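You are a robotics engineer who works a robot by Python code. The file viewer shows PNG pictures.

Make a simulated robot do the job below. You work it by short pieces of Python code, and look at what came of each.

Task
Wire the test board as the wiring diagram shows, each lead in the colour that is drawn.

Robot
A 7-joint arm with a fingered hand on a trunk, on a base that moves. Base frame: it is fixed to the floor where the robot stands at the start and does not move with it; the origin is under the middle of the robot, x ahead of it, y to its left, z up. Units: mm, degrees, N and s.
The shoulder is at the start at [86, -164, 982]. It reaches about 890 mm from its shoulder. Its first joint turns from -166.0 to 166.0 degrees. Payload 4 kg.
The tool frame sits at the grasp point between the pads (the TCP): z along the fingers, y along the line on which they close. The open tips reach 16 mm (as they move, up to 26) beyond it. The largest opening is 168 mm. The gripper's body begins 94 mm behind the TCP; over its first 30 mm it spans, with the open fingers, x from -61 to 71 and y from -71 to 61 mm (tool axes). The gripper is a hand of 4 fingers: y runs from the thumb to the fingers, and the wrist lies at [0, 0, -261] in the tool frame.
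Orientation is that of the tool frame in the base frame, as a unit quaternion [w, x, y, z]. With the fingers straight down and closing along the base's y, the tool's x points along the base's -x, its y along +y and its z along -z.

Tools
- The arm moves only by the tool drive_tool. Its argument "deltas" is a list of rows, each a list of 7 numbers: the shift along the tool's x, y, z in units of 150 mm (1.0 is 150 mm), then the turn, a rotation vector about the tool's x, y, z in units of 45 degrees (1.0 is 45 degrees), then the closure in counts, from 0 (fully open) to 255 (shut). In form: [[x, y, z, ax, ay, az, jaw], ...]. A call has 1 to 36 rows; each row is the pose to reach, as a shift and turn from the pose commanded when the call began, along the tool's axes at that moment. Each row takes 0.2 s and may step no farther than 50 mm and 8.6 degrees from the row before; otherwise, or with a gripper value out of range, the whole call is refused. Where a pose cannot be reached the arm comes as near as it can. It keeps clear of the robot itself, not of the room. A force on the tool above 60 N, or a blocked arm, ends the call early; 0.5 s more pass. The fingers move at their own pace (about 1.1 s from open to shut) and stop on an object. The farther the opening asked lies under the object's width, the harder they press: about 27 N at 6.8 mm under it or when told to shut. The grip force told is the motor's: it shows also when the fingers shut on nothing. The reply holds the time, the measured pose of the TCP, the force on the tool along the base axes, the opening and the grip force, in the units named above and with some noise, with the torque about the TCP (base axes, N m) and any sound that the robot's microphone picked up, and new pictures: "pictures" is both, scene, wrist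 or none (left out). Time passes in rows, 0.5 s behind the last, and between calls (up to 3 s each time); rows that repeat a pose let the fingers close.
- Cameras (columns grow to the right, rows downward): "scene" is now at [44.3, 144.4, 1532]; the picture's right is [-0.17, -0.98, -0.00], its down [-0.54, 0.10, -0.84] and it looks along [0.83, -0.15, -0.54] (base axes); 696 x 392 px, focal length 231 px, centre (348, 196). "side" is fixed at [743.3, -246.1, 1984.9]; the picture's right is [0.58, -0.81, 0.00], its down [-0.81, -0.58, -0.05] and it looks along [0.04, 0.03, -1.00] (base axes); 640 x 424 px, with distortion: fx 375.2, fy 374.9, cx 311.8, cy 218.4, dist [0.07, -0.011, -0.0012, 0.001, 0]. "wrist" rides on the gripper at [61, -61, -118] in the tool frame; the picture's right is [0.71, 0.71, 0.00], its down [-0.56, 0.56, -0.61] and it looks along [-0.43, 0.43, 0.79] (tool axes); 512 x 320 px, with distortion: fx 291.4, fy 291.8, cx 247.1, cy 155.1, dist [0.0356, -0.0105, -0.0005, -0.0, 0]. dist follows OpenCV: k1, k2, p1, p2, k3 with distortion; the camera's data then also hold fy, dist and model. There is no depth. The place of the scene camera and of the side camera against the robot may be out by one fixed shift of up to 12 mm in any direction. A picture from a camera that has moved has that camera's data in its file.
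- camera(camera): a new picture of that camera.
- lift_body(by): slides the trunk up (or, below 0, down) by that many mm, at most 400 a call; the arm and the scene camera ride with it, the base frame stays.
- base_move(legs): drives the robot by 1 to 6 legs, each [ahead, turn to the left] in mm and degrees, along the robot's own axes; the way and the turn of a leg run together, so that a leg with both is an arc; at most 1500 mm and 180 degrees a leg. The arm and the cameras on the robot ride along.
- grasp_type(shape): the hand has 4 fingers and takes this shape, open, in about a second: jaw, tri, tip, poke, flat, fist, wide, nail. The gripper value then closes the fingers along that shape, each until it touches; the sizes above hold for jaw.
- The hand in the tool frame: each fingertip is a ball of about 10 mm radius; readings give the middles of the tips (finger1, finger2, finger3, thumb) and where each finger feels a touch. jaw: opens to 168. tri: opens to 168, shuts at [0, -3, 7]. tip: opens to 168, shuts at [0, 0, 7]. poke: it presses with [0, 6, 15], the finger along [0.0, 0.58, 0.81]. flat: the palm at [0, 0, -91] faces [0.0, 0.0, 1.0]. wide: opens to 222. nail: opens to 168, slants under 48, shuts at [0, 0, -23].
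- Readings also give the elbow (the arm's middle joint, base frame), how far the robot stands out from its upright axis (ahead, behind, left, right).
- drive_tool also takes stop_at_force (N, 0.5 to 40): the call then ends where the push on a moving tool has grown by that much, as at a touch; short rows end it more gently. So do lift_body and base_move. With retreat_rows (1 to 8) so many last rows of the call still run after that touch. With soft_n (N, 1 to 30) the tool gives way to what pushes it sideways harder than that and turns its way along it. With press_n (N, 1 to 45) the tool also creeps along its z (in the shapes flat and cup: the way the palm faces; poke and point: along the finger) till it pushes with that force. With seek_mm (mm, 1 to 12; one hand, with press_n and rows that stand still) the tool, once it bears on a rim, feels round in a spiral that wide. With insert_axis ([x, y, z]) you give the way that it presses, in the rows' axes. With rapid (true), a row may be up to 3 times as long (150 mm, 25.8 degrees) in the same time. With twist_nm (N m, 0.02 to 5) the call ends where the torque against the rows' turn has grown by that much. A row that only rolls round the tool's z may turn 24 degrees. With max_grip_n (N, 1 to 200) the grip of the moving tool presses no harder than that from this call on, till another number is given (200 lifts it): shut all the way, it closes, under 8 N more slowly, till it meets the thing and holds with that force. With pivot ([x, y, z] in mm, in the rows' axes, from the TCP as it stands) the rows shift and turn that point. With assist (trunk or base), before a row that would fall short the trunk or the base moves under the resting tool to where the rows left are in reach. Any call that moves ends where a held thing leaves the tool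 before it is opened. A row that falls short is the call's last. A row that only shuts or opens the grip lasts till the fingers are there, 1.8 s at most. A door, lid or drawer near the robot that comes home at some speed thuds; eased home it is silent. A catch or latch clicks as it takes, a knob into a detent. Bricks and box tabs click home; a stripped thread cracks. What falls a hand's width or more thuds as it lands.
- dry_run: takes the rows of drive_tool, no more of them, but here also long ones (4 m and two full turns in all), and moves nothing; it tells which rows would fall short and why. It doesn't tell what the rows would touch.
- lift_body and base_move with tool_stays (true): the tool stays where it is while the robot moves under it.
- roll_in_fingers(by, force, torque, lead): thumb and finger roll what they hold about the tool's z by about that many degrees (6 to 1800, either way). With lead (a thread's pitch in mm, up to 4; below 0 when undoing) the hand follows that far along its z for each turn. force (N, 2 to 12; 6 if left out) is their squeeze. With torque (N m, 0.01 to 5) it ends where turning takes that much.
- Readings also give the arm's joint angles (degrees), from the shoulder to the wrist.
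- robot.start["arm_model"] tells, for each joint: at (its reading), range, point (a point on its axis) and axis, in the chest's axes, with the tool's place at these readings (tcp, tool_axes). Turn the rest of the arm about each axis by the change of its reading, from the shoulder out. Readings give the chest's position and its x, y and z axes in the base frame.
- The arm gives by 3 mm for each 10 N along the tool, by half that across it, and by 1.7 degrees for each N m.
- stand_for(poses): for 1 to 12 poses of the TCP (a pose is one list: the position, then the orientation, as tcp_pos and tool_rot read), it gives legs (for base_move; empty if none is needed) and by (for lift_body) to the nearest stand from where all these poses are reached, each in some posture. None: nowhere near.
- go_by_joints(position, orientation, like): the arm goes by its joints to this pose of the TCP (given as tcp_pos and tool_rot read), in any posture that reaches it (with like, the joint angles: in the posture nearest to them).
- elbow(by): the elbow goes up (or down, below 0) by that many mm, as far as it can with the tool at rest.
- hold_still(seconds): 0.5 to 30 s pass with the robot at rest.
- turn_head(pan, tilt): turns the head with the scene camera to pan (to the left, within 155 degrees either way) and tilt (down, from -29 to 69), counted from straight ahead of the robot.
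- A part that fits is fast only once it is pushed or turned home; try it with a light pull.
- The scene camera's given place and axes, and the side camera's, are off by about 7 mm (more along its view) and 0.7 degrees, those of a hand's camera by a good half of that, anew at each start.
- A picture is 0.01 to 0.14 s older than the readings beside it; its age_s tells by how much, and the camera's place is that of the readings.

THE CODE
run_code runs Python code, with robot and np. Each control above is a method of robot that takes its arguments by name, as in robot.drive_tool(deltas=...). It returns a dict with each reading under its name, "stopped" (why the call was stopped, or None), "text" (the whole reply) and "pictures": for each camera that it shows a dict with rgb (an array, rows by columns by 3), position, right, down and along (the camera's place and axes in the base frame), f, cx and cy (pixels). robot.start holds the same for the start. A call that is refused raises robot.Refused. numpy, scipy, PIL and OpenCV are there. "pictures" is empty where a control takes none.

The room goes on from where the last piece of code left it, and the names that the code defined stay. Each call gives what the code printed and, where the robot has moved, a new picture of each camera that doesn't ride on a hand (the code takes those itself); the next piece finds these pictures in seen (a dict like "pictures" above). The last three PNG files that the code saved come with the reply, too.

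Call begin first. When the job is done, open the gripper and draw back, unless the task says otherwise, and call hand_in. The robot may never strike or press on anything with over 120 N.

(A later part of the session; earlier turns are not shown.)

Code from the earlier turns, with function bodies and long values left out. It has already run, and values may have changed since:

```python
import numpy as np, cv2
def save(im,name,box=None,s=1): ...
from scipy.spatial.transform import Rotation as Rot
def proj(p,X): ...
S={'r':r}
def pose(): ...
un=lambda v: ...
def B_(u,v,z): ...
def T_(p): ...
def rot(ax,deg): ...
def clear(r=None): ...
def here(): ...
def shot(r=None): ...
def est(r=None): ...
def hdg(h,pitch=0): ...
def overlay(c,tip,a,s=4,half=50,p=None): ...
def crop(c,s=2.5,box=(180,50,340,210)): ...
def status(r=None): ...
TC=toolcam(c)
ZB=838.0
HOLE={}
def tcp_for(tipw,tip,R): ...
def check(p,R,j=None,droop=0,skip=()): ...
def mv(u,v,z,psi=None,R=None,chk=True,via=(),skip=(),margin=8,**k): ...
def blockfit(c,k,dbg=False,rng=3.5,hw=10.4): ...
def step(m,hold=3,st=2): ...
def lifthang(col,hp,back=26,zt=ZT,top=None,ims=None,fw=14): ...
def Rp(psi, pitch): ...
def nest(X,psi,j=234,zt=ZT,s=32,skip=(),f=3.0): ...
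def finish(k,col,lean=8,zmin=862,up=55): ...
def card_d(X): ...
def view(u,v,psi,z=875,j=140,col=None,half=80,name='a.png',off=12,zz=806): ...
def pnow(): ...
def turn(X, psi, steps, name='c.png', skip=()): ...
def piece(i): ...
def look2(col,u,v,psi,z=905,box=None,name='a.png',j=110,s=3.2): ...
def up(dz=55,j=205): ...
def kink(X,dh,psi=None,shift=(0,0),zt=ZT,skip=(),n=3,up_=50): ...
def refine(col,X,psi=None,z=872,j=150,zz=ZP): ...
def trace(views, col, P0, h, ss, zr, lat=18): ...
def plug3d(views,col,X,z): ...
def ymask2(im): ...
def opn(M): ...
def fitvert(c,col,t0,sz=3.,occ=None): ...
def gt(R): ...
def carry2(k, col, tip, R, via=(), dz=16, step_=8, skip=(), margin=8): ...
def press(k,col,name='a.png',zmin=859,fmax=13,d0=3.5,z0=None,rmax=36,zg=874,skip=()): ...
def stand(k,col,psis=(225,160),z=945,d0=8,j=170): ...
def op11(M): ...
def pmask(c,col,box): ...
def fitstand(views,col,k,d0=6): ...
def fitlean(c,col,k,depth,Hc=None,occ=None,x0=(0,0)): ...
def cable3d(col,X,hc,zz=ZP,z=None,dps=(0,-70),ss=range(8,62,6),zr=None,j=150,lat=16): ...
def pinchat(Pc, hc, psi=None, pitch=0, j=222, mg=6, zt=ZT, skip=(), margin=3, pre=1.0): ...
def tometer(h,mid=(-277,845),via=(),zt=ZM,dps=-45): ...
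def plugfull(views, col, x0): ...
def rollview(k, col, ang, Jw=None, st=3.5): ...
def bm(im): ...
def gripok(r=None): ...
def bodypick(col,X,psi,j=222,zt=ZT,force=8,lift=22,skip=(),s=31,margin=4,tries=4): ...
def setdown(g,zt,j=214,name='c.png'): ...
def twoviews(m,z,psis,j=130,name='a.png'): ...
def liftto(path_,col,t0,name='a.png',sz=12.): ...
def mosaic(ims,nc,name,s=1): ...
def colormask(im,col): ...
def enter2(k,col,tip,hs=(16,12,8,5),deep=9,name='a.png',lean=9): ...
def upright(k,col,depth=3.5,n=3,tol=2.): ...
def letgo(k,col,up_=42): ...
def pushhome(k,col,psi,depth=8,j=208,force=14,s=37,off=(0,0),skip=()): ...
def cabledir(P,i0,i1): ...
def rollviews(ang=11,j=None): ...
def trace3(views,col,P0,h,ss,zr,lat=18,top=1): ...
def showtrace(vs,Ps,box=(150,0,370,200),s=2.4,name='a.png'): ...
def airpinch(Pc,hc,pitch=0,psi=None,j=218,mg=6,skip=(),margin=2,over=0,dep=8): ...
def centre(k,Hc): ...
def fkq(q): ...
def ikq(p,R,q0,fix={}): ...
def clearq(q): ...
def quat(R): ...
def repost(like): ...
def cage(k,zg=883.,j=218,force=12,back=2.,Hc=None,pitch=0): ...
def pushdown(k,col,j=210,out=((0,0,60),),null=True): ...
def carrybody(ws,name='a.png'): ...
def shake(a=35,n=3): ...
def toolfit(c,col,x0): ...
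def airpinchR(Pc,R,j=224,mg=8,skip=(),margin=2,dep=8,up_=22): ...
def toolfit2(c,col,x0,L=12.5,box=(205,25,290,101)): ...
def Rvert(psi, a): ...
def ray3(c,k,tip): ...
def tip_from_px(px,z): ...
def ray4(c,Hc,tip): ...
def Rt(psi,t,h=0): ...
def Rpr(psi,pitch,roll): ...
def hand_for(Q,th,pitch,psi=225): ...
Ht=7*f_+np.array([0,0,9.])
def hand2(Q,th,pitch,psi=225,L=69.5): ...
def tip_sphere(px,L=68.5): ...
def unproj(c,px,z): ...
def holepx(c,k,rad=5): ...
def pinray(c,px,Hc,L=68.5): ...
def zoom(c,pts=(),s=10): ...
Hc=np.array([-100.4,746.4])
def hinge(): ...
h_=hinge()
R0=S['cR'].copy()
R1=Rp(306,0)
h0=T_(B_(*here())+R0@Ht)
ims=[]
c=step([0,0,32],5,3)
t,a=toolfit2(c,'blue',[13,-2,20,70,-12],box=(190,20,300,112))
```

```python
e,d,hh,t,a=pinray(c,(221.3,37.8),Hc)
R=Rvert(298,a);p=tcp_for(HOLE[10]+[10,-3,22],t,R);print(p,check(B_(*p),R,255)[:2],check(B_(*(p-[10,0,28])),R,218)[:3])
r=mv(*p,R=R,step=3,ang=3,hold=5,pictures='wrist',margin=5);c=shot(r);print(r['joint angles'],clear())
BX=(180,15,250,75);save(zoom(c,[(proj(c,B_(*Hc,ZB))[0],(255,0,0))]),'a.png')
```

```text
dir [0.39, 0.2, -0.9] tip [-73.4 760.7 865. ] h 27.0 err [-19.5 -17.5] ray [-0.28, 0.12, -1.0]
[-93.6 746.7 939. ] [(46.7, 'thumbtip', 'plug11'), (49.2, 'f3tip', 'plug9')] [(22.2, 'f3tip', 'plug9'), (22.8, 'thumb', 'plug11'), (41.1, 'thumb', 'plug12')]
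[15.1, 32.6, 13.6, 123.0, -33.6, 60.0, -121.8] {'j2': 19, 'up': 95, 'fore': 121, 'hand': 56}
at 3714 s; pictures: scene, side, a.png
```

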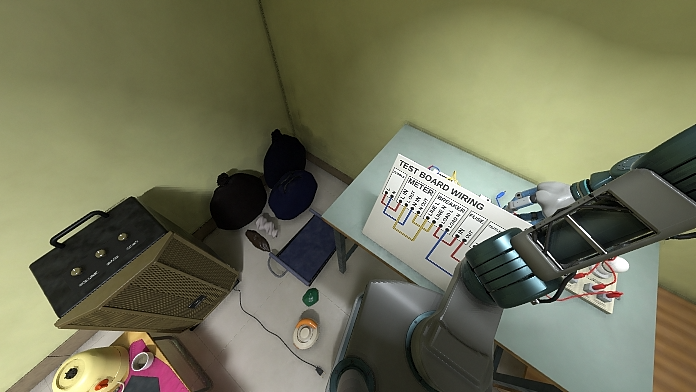

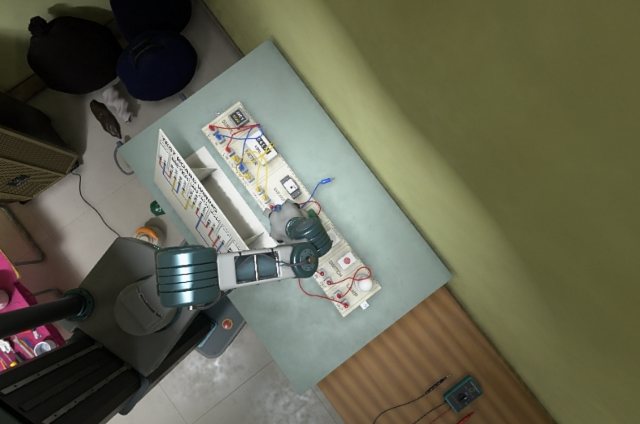

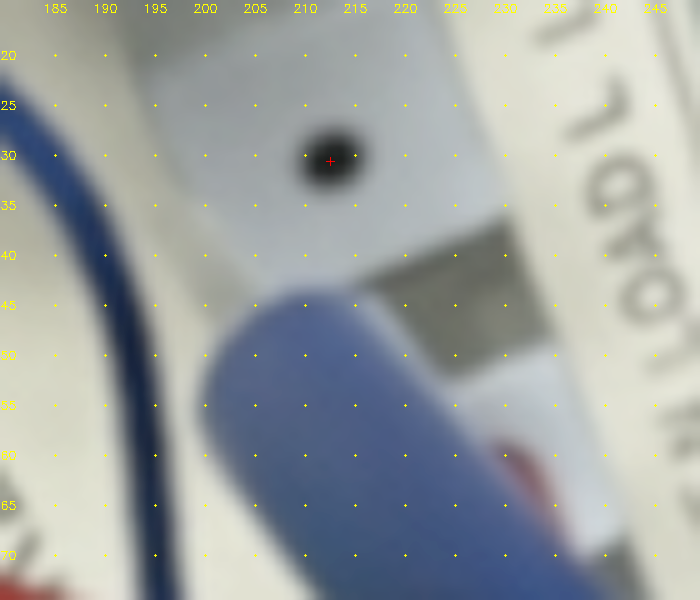

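```python
Hc=unproj(c,holepx(c,10)[0],ZB);print(Hc)
e,d,hh,t,a=pinray(c,(200.3,40.3),Hc)
c=step(np.r_[e*.85,0]+d*(hh-14),5,2.5)
BX=(180,18,235,68);save(zoom(c,[(proj(c,B_(*Hc,ZB))[0],(255,0,0))],12),'a.png');print(here(),est())
```

```text
[-100.3  746.3]
dir [0.08, 0.19, -0.98] tip [-84.8 754.8 862.7] h 24.7 err [  3.6 -11. ] ray [-0.78, 0.1, -1.0]
[-98.8 738.4 928.4] [-98.4 737.6 928.3]
at 3717 s; pictures: scene, side, a.png
```

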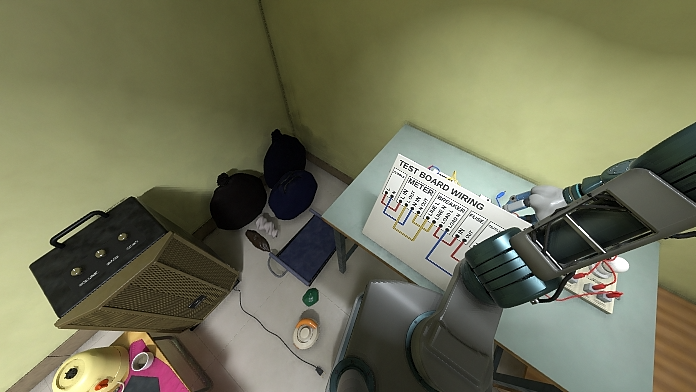

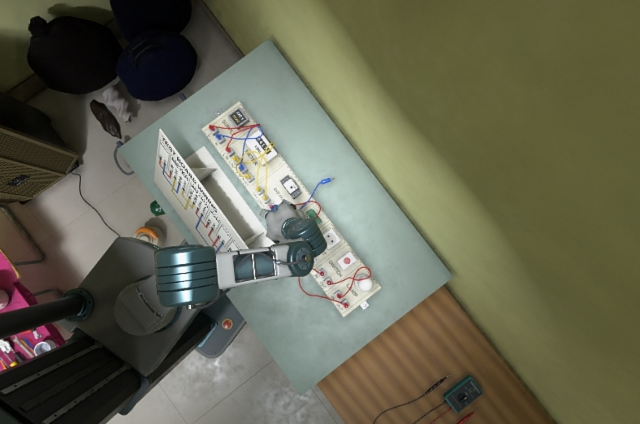

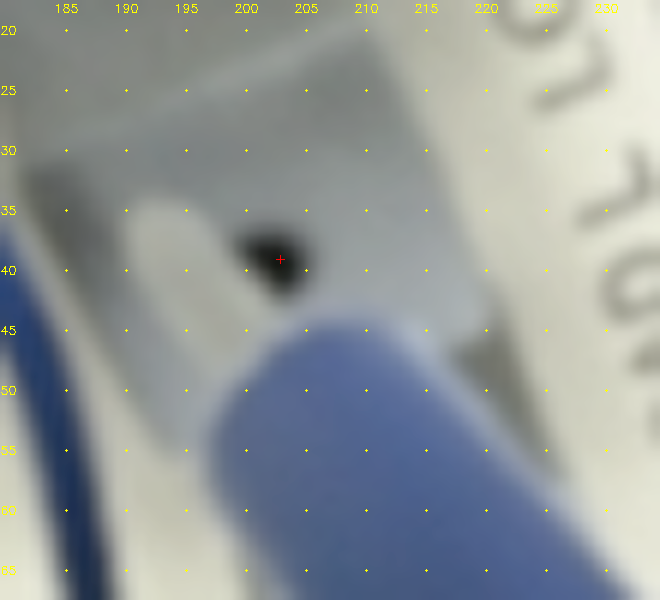

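```python
e,d,hh,t,a=pinray(c,(193.2,37.0),Hc)
R0=S['cR'].copy();R=rot(hdg(0),-11)@rot(hdg(90),-3)@R0;print(np.round(T_(R@a),2).tolist(),np.round(T_(R[:,2]),2).tolist())
p=tcp_for(HOLE[10]+[11,-7,16],t,R);print(p,check(B_(*p),R,255)[:2],check(B_(*(p+[-11,4,-22])),R,218)[:3])
r=mv(*p,R=R,step=2,ang=2,hold=5,pictures='wrist',margin=5);c=shot(r);print(r['joint angles'],clear())
BX=(160,15,225,70);save(zoom(c,[(proj(c,B_(*Hc,ZB))[0],(255,0,0))],12),'a.png')
```

```text
dir [0.15, 0.23, -0.96] tip [-85.5 749.9 852. ] h 14.0 err [-4.3 -5.2] ray [-0.75, 0.12, -1.0]
[0.2, 0.04, -0.98] [-0.37, -0.33, -0.87]
[-106.8  741.7  930.6] [(33.7, 'f3tip', 'plug9'), (44.2, 'thumb', 'plug11')] [(11.0, 'f3tip', 'plug9'), (28.3, 'thumb', 'plug11'), (31.1, 'f3tip', 'plug8')]
[12.3, 28.9, 21.1, 115.6, -31.5, 67.6, -113.3] {'j2': 19, 'up': 95, 'fore': 133, 'hand': 72}
at 3719 s; pictures: scene, side, a.png
```

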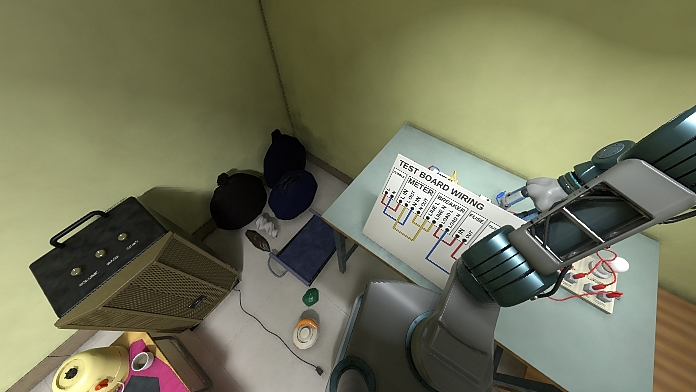

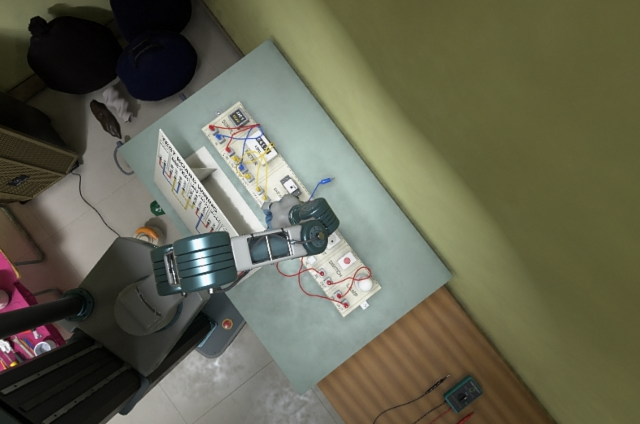

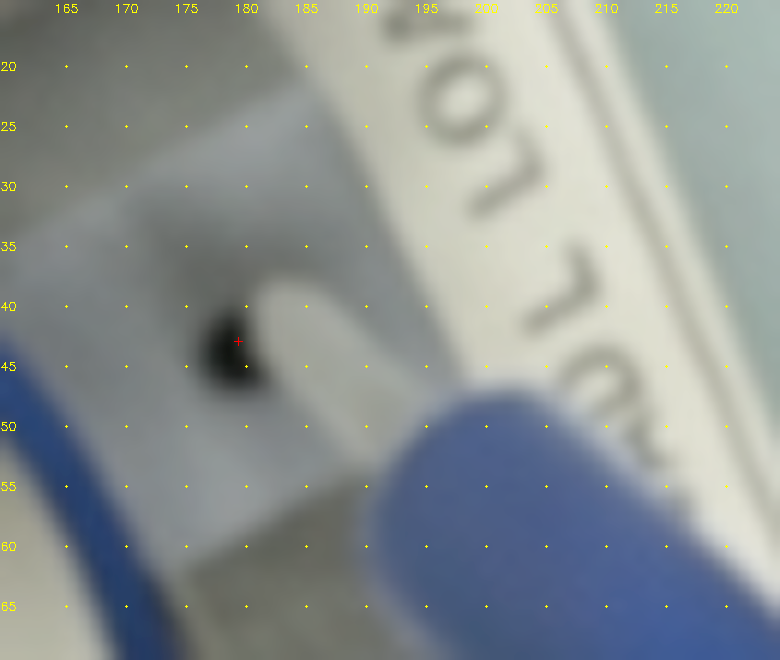

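```python
Hc=unproj(c,np.array([179.6,43.7]),ZB);print(Hc)
e,d,hh,t,a=pinray(c,(184.,40.6),Hc)
R0=S['cR'].copy();R=rot(hdg(90),5)@R0;print(np.round(T_(R@a),2).tolist())
wc=T_(B_(*here())+R0@t);d2=un(T_(R@(t-TC['position'])));d2/=-d2[2];w=T_(c['tp']+c['tR']@t)
tgt=np.r_[Hc,ZB]-d2*11;p=tcp_for(wc+tgt-w,t,R);print(p,d2)
r=mv(*p,R=R,step=2,ang=2,hold=5,pictures='wrist',margin=5);c=shot(r);print(r['joint angles'],clear())
BX=(160,15,215,65);save(zoom(c,[(proj(c,B_(*Hc,ZB))[0],(255,0,0))],12),'a.png')
```

```text
[-100.9  746.4]
dir [0.22, 0.13, -0.97] tip [-88.6 743.6 855.8] h 17.8 err [-0.4  3.6] ray [-0.66, -0.04, -1.0]
[0.14, 0.13, -0.98]
[-103.7  744.9  925. ] [-0.8 -0.  -1. ]
[14.5, 30.3, 25.5, 113.5, -37.9, 67.3, -112.2] {'j2': 19, 'up': 94, 'fore': 126, 'hand': 78}
at 3721 s; pictures: scene, side, a.png
```

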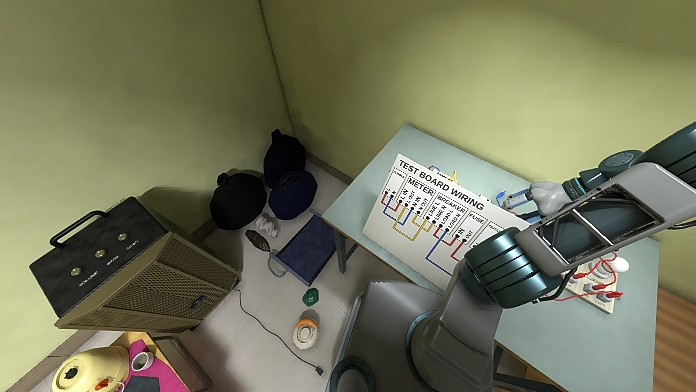

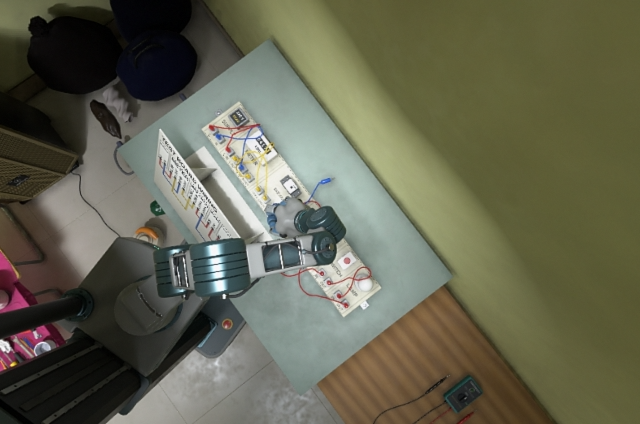

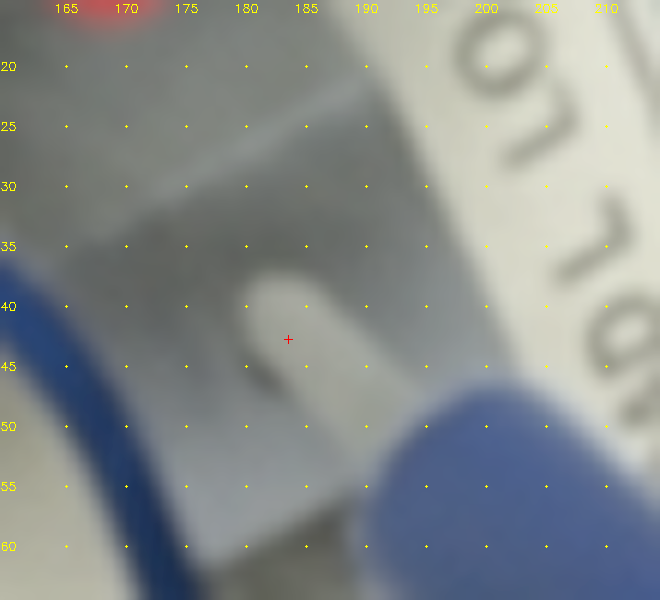

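```python
Hc=unproj(c,np.array([183.6,43.8]),ZB);print(Hc)
e,d,hh,t,a=pinray(c,(183.2,40.4),Hc)
c=step(np.r_[e*.9,0]+d*(hh-5),4,1.5);e,d,hh,t,a=pinray(c,(183.,40.4),Hc);print(blockfit(c,10)[0])
save(zoom(c,[(proj(c,B_(*Hc,ZB))[0],(255,0,0))],12),'a.png')
```

```text
[-101.6  746.7]
dir [0.14, 0.13, -0.98] tip [-90.8 746.3 848.6] h 10.6 err [-2.4  0.8] ray [-0.79, -0.04, -1.0]
dir [0.15, 0.13, -0.98] tip [-97.1 746.9 842.4] h 4.4 err [-1.  -0.1] ray [-0.79, -0.04, -1.0]
[-100.4  746.1]
at 3723 s; pictures: scene, side, a.png
```

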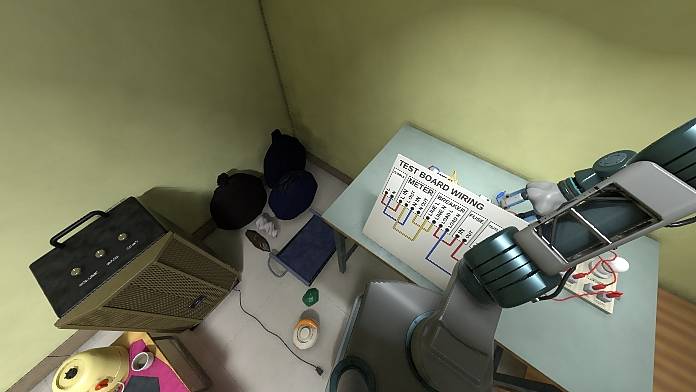

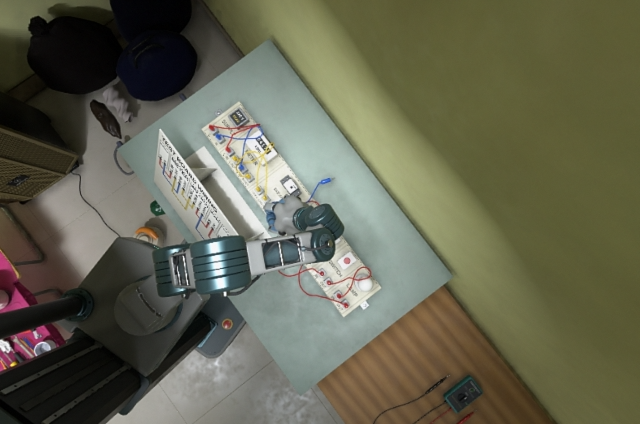

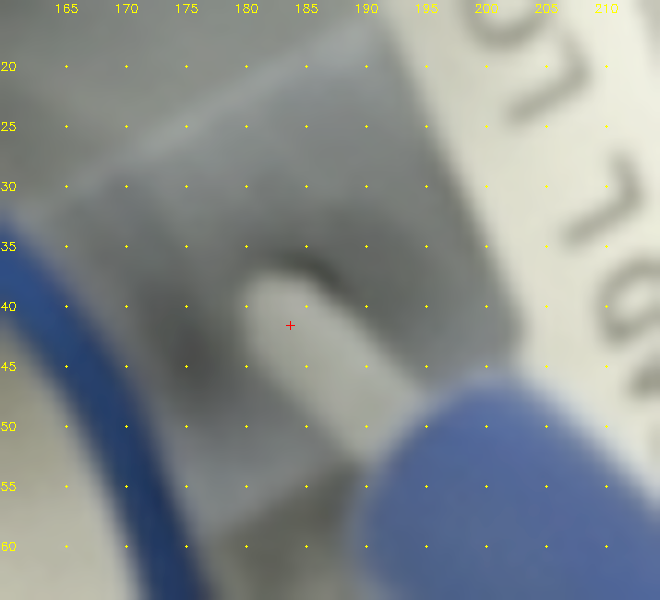

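```python
Hc=unproj(c,np.array([184.2,39.7]),ZB);print(Hc)
e,d,hh,t,a=pinray(c,(183.2,40.4),Hc);ims=[]
c=step(np.r_[e*.7,0]+d*3.8,3,1.5);ims.append(zoom(c,[(proj(c,B_(*Hc,ZB))[0],(255,0,0))],10));print(est(),T_(S['r']['mean force']))
c=step([0,.2,-3.5],3,1.5);ims.append(zoom(c,[(proj(c,B_(*Hc,ZB))[0],(255,0,0))],10));print(est(),T_(S['r']['mean force']),hinge())
mosaic(ims,2,'a.png')
```

```text
[-100.6  745.9]
dir [0.14, 0.13, -0.98] tip [-97.2 746.8 842.4] h 4.4 err [ 0.1 -0.7] ray [-0.79, -0.04, -1.0]
[-111.9  743.4  914.9] [ 0.1  0.1 -0.2]
[-113.   744.1  912.1] [-0.   0.2 -0.1] [-110.9  738.6  902.4]
at 3726 s; pictures: scene, side, a.png
```

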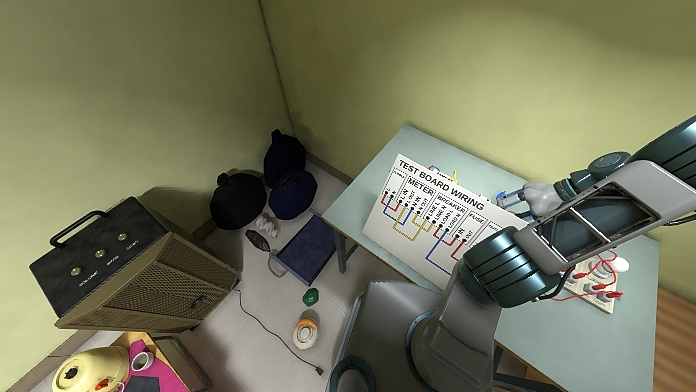

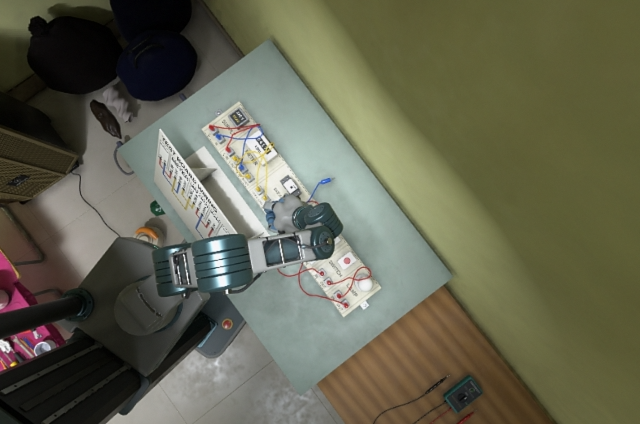

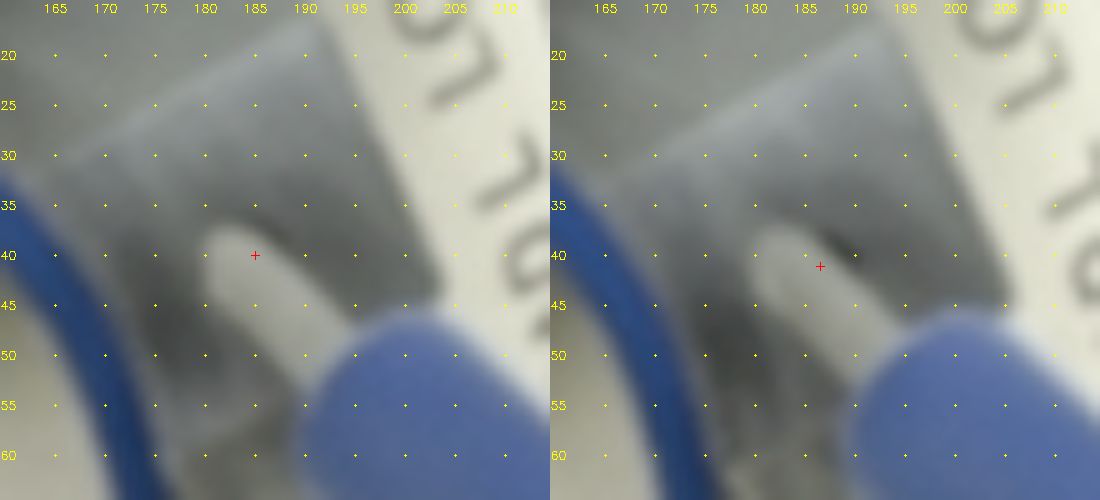

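```python
Hc=unproj(c,np.array([186.3,41.6]),ZB);print(Hc)
e,d,hh,t,a=pinray(c,(183.,40.5),Hc);ims=[]
c=step(np.r_[e*.9,0]+d*.5,3,1.);ims.append(zoom(c,[(proj(c,B_(*Hc,ZB))[0],(255,0,0))],10));print(est(),T_(S['r']['mean force']),hinge())
mosaic(ims,1,'a.png')
```

```text
[-100.7  746.2]
dir [0.14, 0.13, -0.98] tip [-101.   747.5  835.4] h -2.6 err [-1.8 -1.4] ray [-0.79, -0.04, -1.0]
[-115.2  742.7  911.7] [ 0.1 -0.2 -0.3] [-113.   737.1  902. ]
at 3727 s; pictures: scene, side, a.png
```

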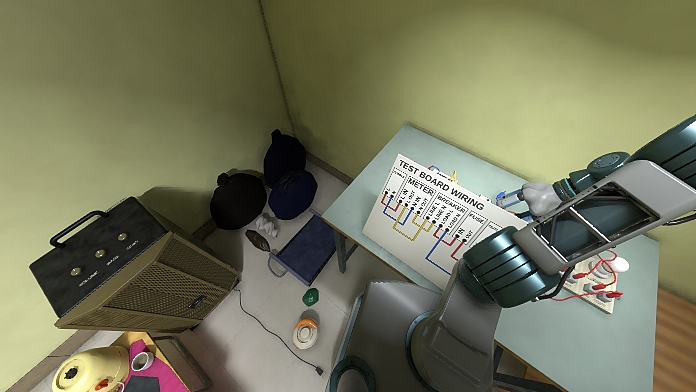

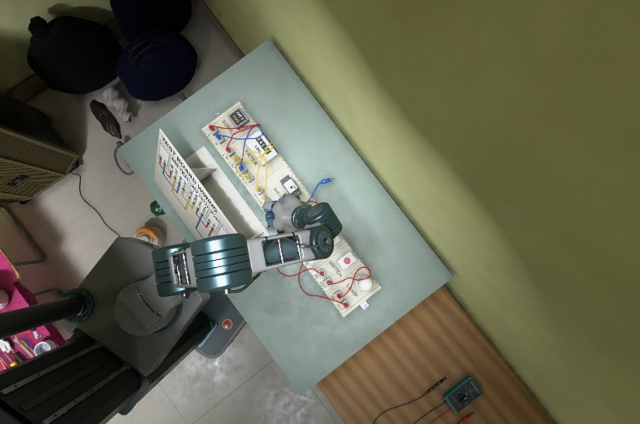

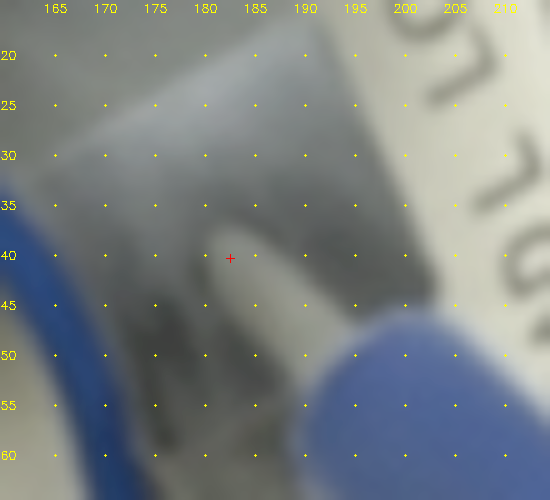

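```python
ims=[]
for m in ([0.2,.3,-3],[1.5,1.2,-2.5]):
    c=step(m,3,1.);ims.append(zoom(c,[(proj(c,B_(*Hc,ZB))[0],(255,0,0))],10));print(est(),T_(S['r']['mean force']),hinge())
mosaic(ims,2,'a.png')
```

```text
[-114.9  743.   908.6] [-0.1 -0.2 -0.1] [-112.7  737.4  898.9]
[-113.7  744.1  907.7] [-0.1 -0.1 -0.2] [-111.6  738.5  898. ]
at 3730 s; pictures: scene, side, a.png
```

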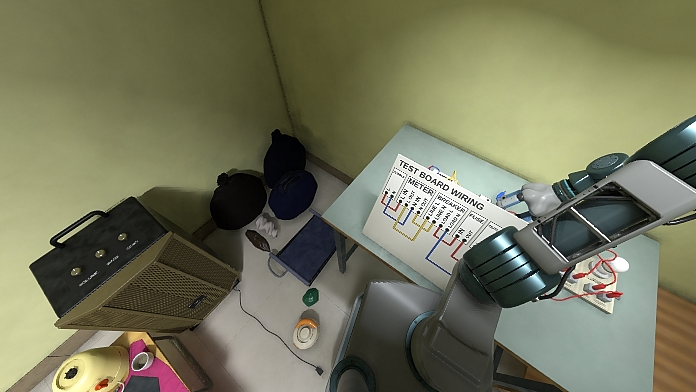

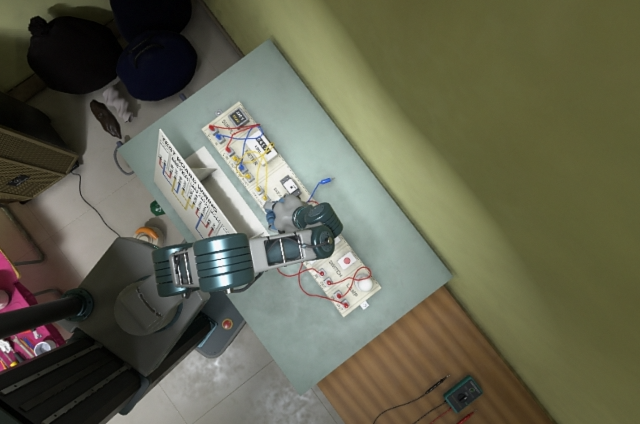

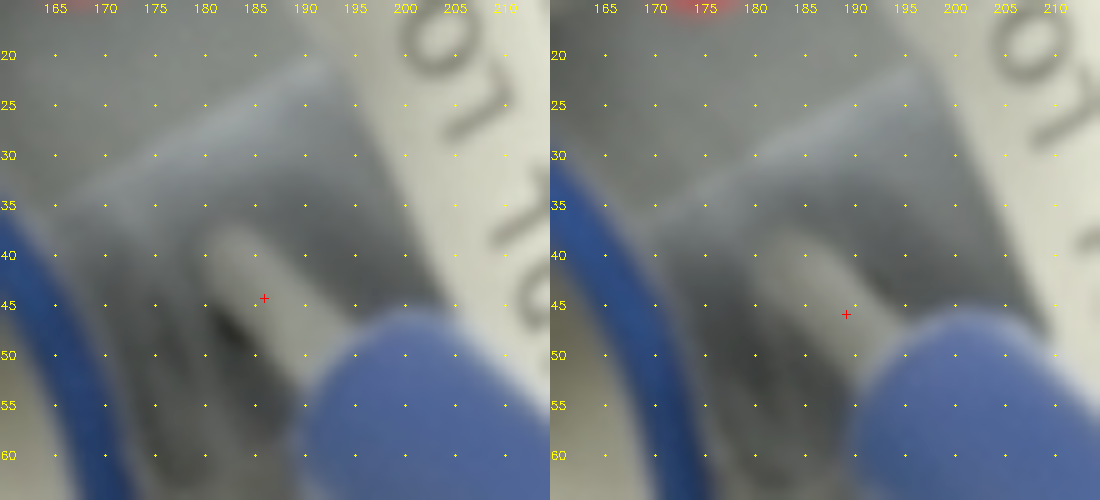

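```python
Hc=np.array([-100.8,746.3]);ims=[]
for i in range(3):
    e,d,hh,t,a=pinray(c,(183.2,40.7),Hc)
    c=step(np.r_[e*.85,0]+d*(0 if i==0 else 1.5),3,1.);ims.append(zoom(c,[(proj(c,B_(*Hc,ZB))[0],(255,0,0))],9));print(est(),T_(S['r']['mean force']),hinge())
mosaic(ims,3,'a.png')
```

```text
dir [0.14, 0.13, -0.98] tip [-101.5  747.5  830.6] h -7.4 err [-5.1 -1.5] ray [-0.79, -0.04, -1.0]
[-116.2  742.6  906.4] [-0.2 -0.1  0.2] [-114.   737.   896.7]
dir [0.14, 0.13, -0.98] tip [-104.2  746.5  829.4] h -8.6 err [-3.4 -0.5] ray [-0.79, -0.04, -1.0]
[-120.9  741.8  904.4] [-0.1 -0.5  0.5] [-118.8  736.2  894.7]
dir [0.14, 0.13, -0.98] tip [-109.4  745.3  827.7] h -10.3 err [0.4 0.6] ray [-0.79, -0.04, -1.0]
[-121.9  743.1  904.3] [ 0.  -0.1  1.3] [-119.8  737.5  894.6]
at 3734 s; pictures: scene, side, a.png
```

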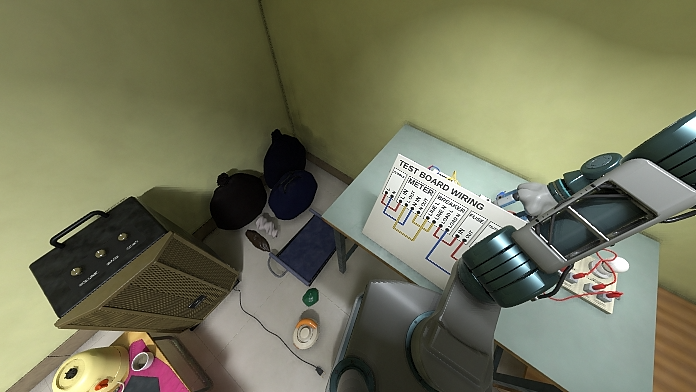

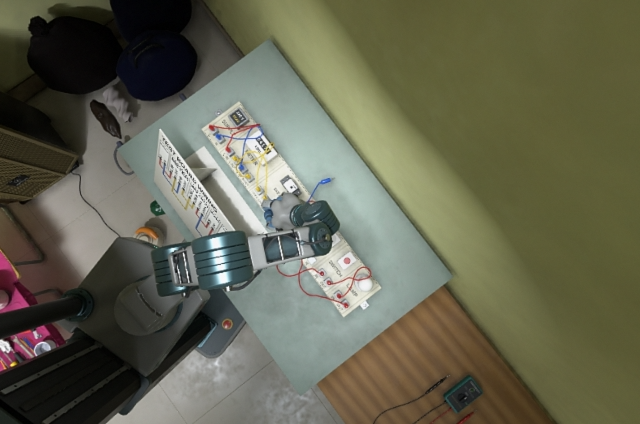

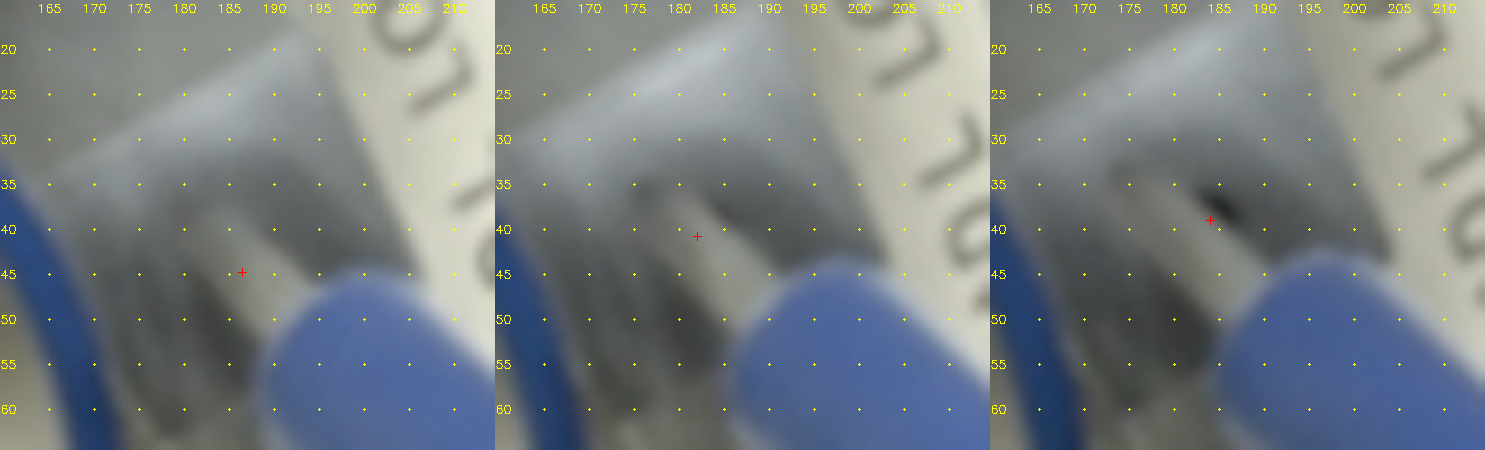

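```python
c=step([5,0,7],2,1.5)
R0=S['cR'].copy();t,a=tip_sphere(np.array([183.,40.5]),61.);R=rot(hdg(90),3)@R0
wc=T_(B_(*here())+R0@t);w=T_(c['tp']+c['tR']@t);d2=un(T_(R@(t-TC['position'])));d2/=-d2[2]
tgt=np.r_[Hc,ZB]-d2*5;p=tcp_for(wc+tgt-w,t,R);print(w,p,d2)
r=mv(*p,R=R,step=1.5,ang=1.5,hold=5,pictures='wrist',margin=5);c=shot(r);print(hinge(),T_(r['mean force']))
save(zoom(c,[(proj(c,B_(*Hc,ZB))[0],(255,0,0))],12),'a.png')
```

```text
[-96.9 747.2 844.1] [-113.8  743.   910. ] [-0.9 -0.  -1. ]
[-111.   736.3  900.4] [-0.   0.   0.2]
at 3738 s; pictures: scene, side, a.png
```

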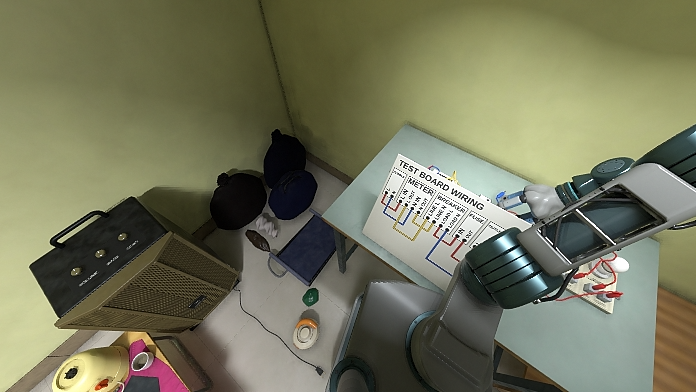

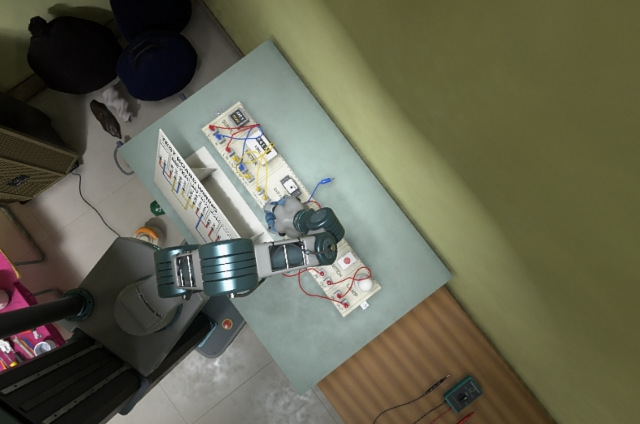

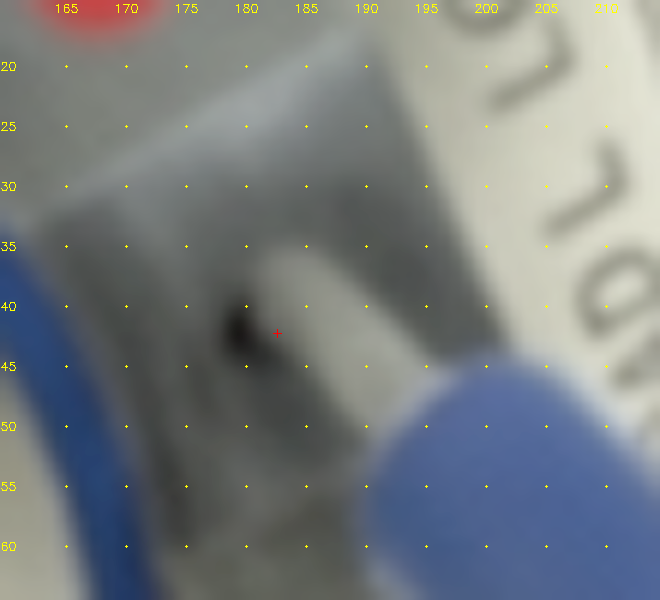

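```python
Hc=unproj(c,np.array([181.9,41.9]),ZB);print(Hc)
def aim(c,px,L=60.):
    t,a=tip_sphere(np.array(px,float),L);w=T_(c['tp']+c['tR']@t);d=un(w-T_(c['tp']+c['tR']@TC['position']));d=d/-d[2];P_=w+d*(w[2]-ZB-1.2);e=Hc-P_[:2]
    print('dir',np.round(T_(c['tR']@a),2).tolist(),'h %.1f'%(w[2]-ZB),'err',e.round(1));return e,d,w[2]-ZB
def mk(c,s=12): return zoom(c,[(proj(c,B_(*Hc,ZB))[0],(255,0,0)),(proj(c,B_(*Hc,ZB+1.2))[0],(0,255,0))],s)
e,d,hh=aim(c,(184.5,38.))
c=step(np.r_[e*.9,0]+d*.8,4,1.);print(hinge(),T_(S['r']['mean force']));aim(c,(184.5,38.));save(mk(c),'a.png')
```

```text
[-100.3  746.6]
dir [0.28, 0.14, -0.95] h 5.0 err [-2.5  2.3]
[-114.5  738.4  899.5] [-0.2  0.3  0.1]
dir [0.28, 0.14, -0.95] h 4.9 err [ 0.8 -0.1]
at 3740 s; pictures: scene, side, a.png
```

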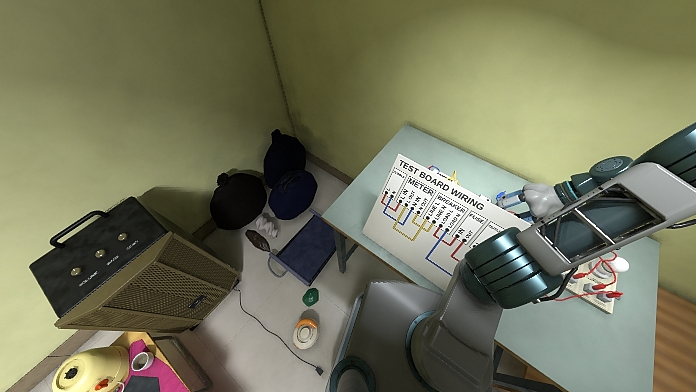

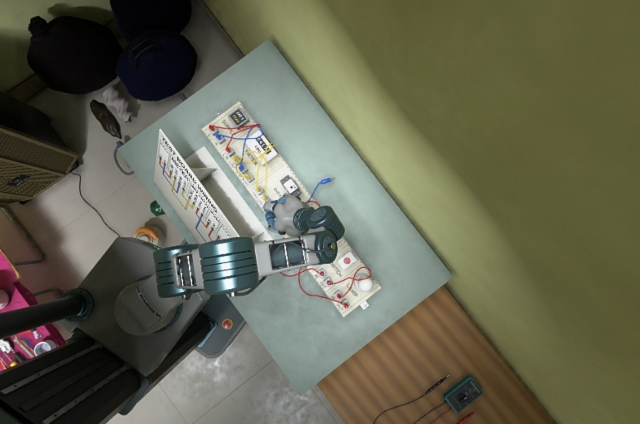

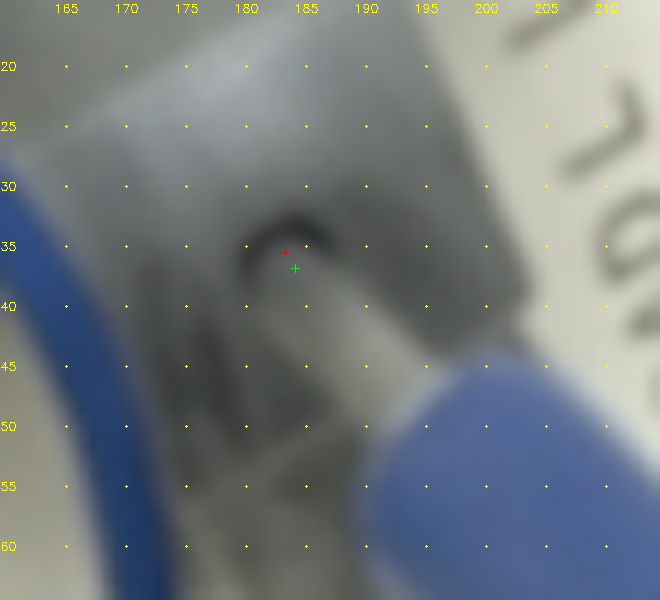

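```python
ims=[]
for m in (np.r_[.5,0,0]+d*1.6,[.5,.2,-2.2],[1.2,.8,-2.2]):
    c=step(m,3,1.);ims.append(mk(c,9));print(hinge(),T_(S['r']['mean force']))
mosaic(ims,3,'a.png')
```

```text
[-115.5  739.   899. ] [-0.1  0.3 -0.1]
[-115.2  738.1  896.1] [ 0.2  0.2 -0.1]
[-114.8  738.8  894.9] [-0.  -0.2  0.3]
at 3743 s; pictures: scene, side, a.png
```

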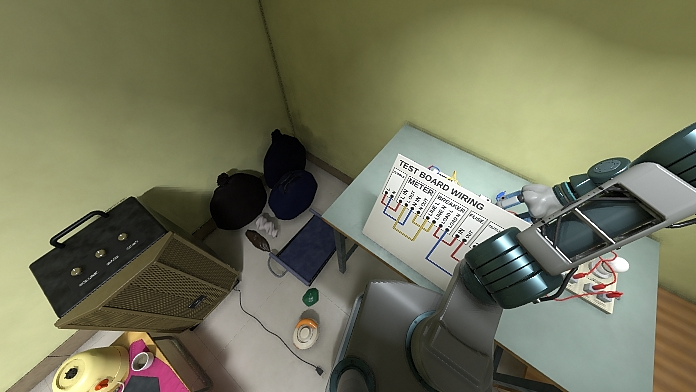

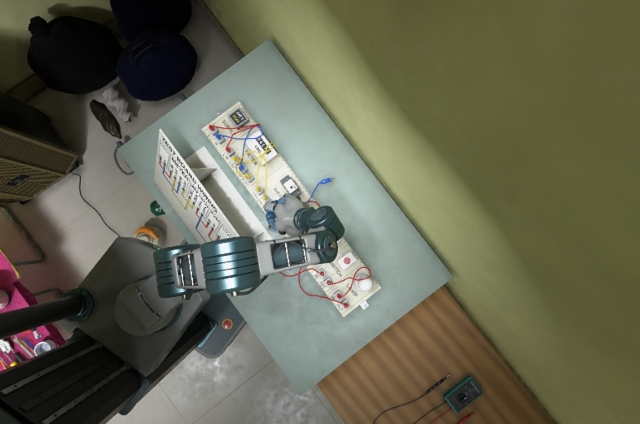

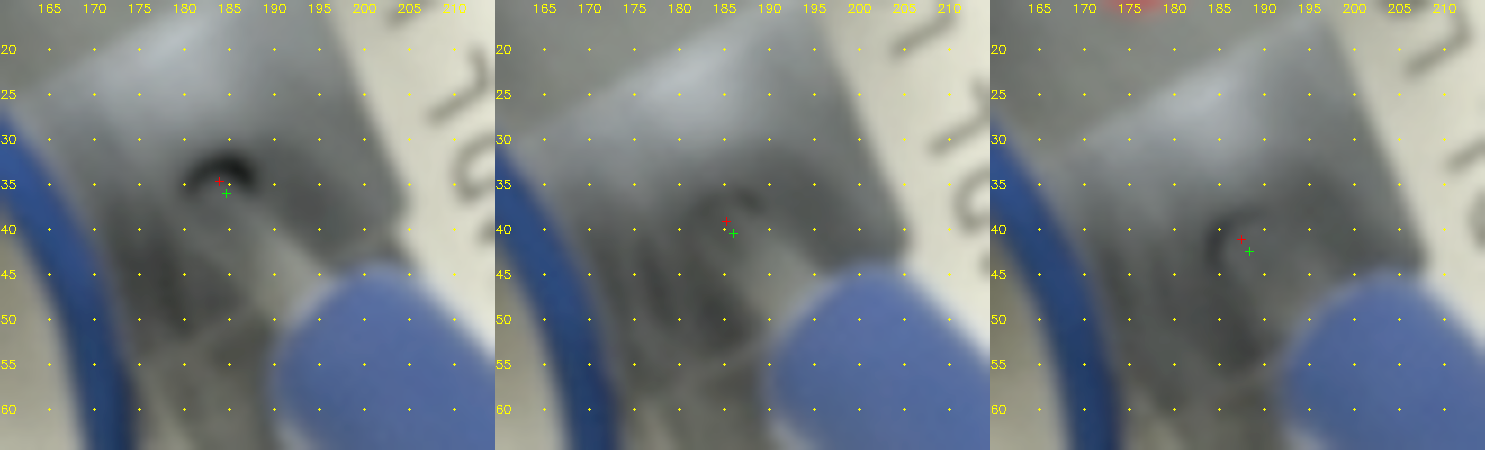

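```python
ims=[];BX=(175,22,235,77)
for m in ([5,3.2,-1],[5,3.2,-.8],[0,0,-1.5]):
    c=step(m,3,1.3);ims.append(mk(c,8));print(hinge(),T_(S['r']['mean force']))
mosaic(ims,3,'a.png')
ln,ov=fitlean(c,'blue',10,5,Hc=Hc);print(ln);mosaic([ov,crop(c,2.5,(150,0,330,160))],2,'b.png')
```

```text
[-109.2  742.1  894.2] [-0.1 -0.1  2.3]
[-103.6  747.2  893.5] [ 0.4 -0.5  2.8]
[-103.6  747.2  892. ] [ 0.2 -0.1  3.1]
[11.8 -1.5]
at 3748 s; pictures: scene, side, a.png, b.png
```

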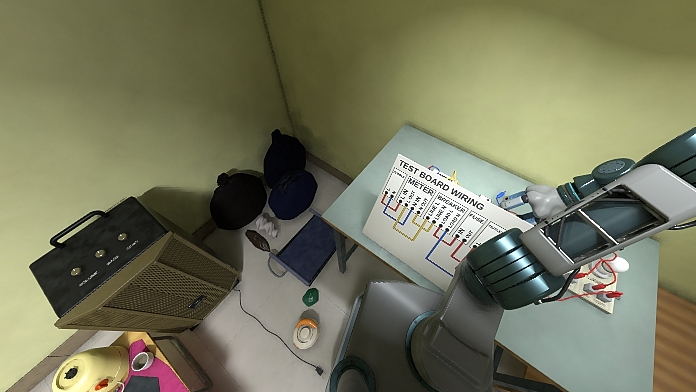

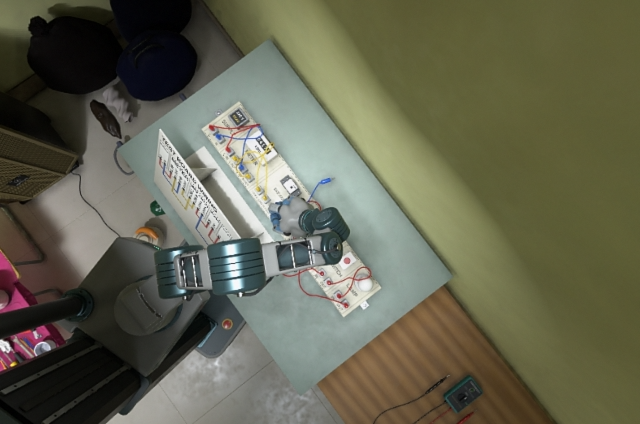

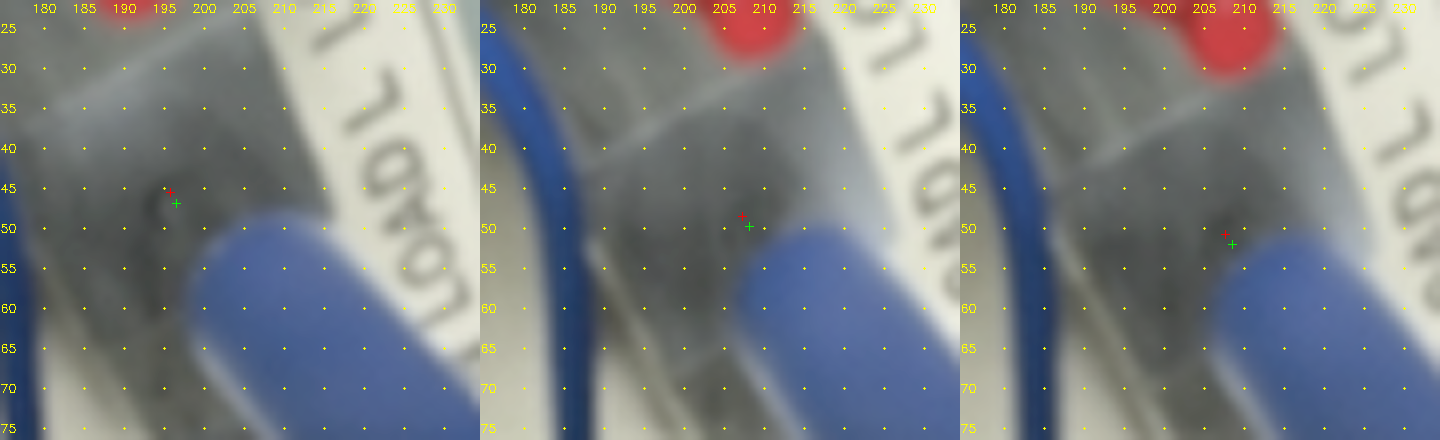

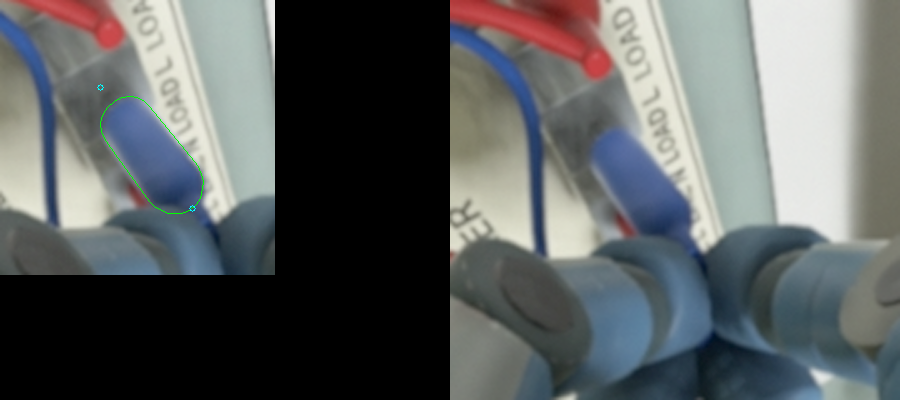

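```python
c=step([-7,.8,.5],3,1.5);ln,ov=fitlean(c,'blue',10,5,Hc=Hc);print(ln,hinge(),T_(S['r']['mean force']))
mosaic([cv2.resize(ov,(440,440)),mk(c,8)],2,'b.png')
print(pnow(),check(B_(*here()),S['cR'],218)[:3],check(B_(-101,746,881),Rp(308,0),218)[:3])
```

```text
[ 4.8 -1.1] [-110.4  746.6  892.1] [ 0.3 -0.2  2. ]
298.3323459440114 [(12.6, 'f2tip', 'plug9'), (23.0, 'thumb', 'plug11'), (30.9, 'f2tip', 'plug8')] [(4.4, 'f2', 'plug9'), (16.1, 'thumb', 'plug11'), (26.5, 'f2tip', 'blocks')]
at 3750 s; pictures: scene, side, b.png
```

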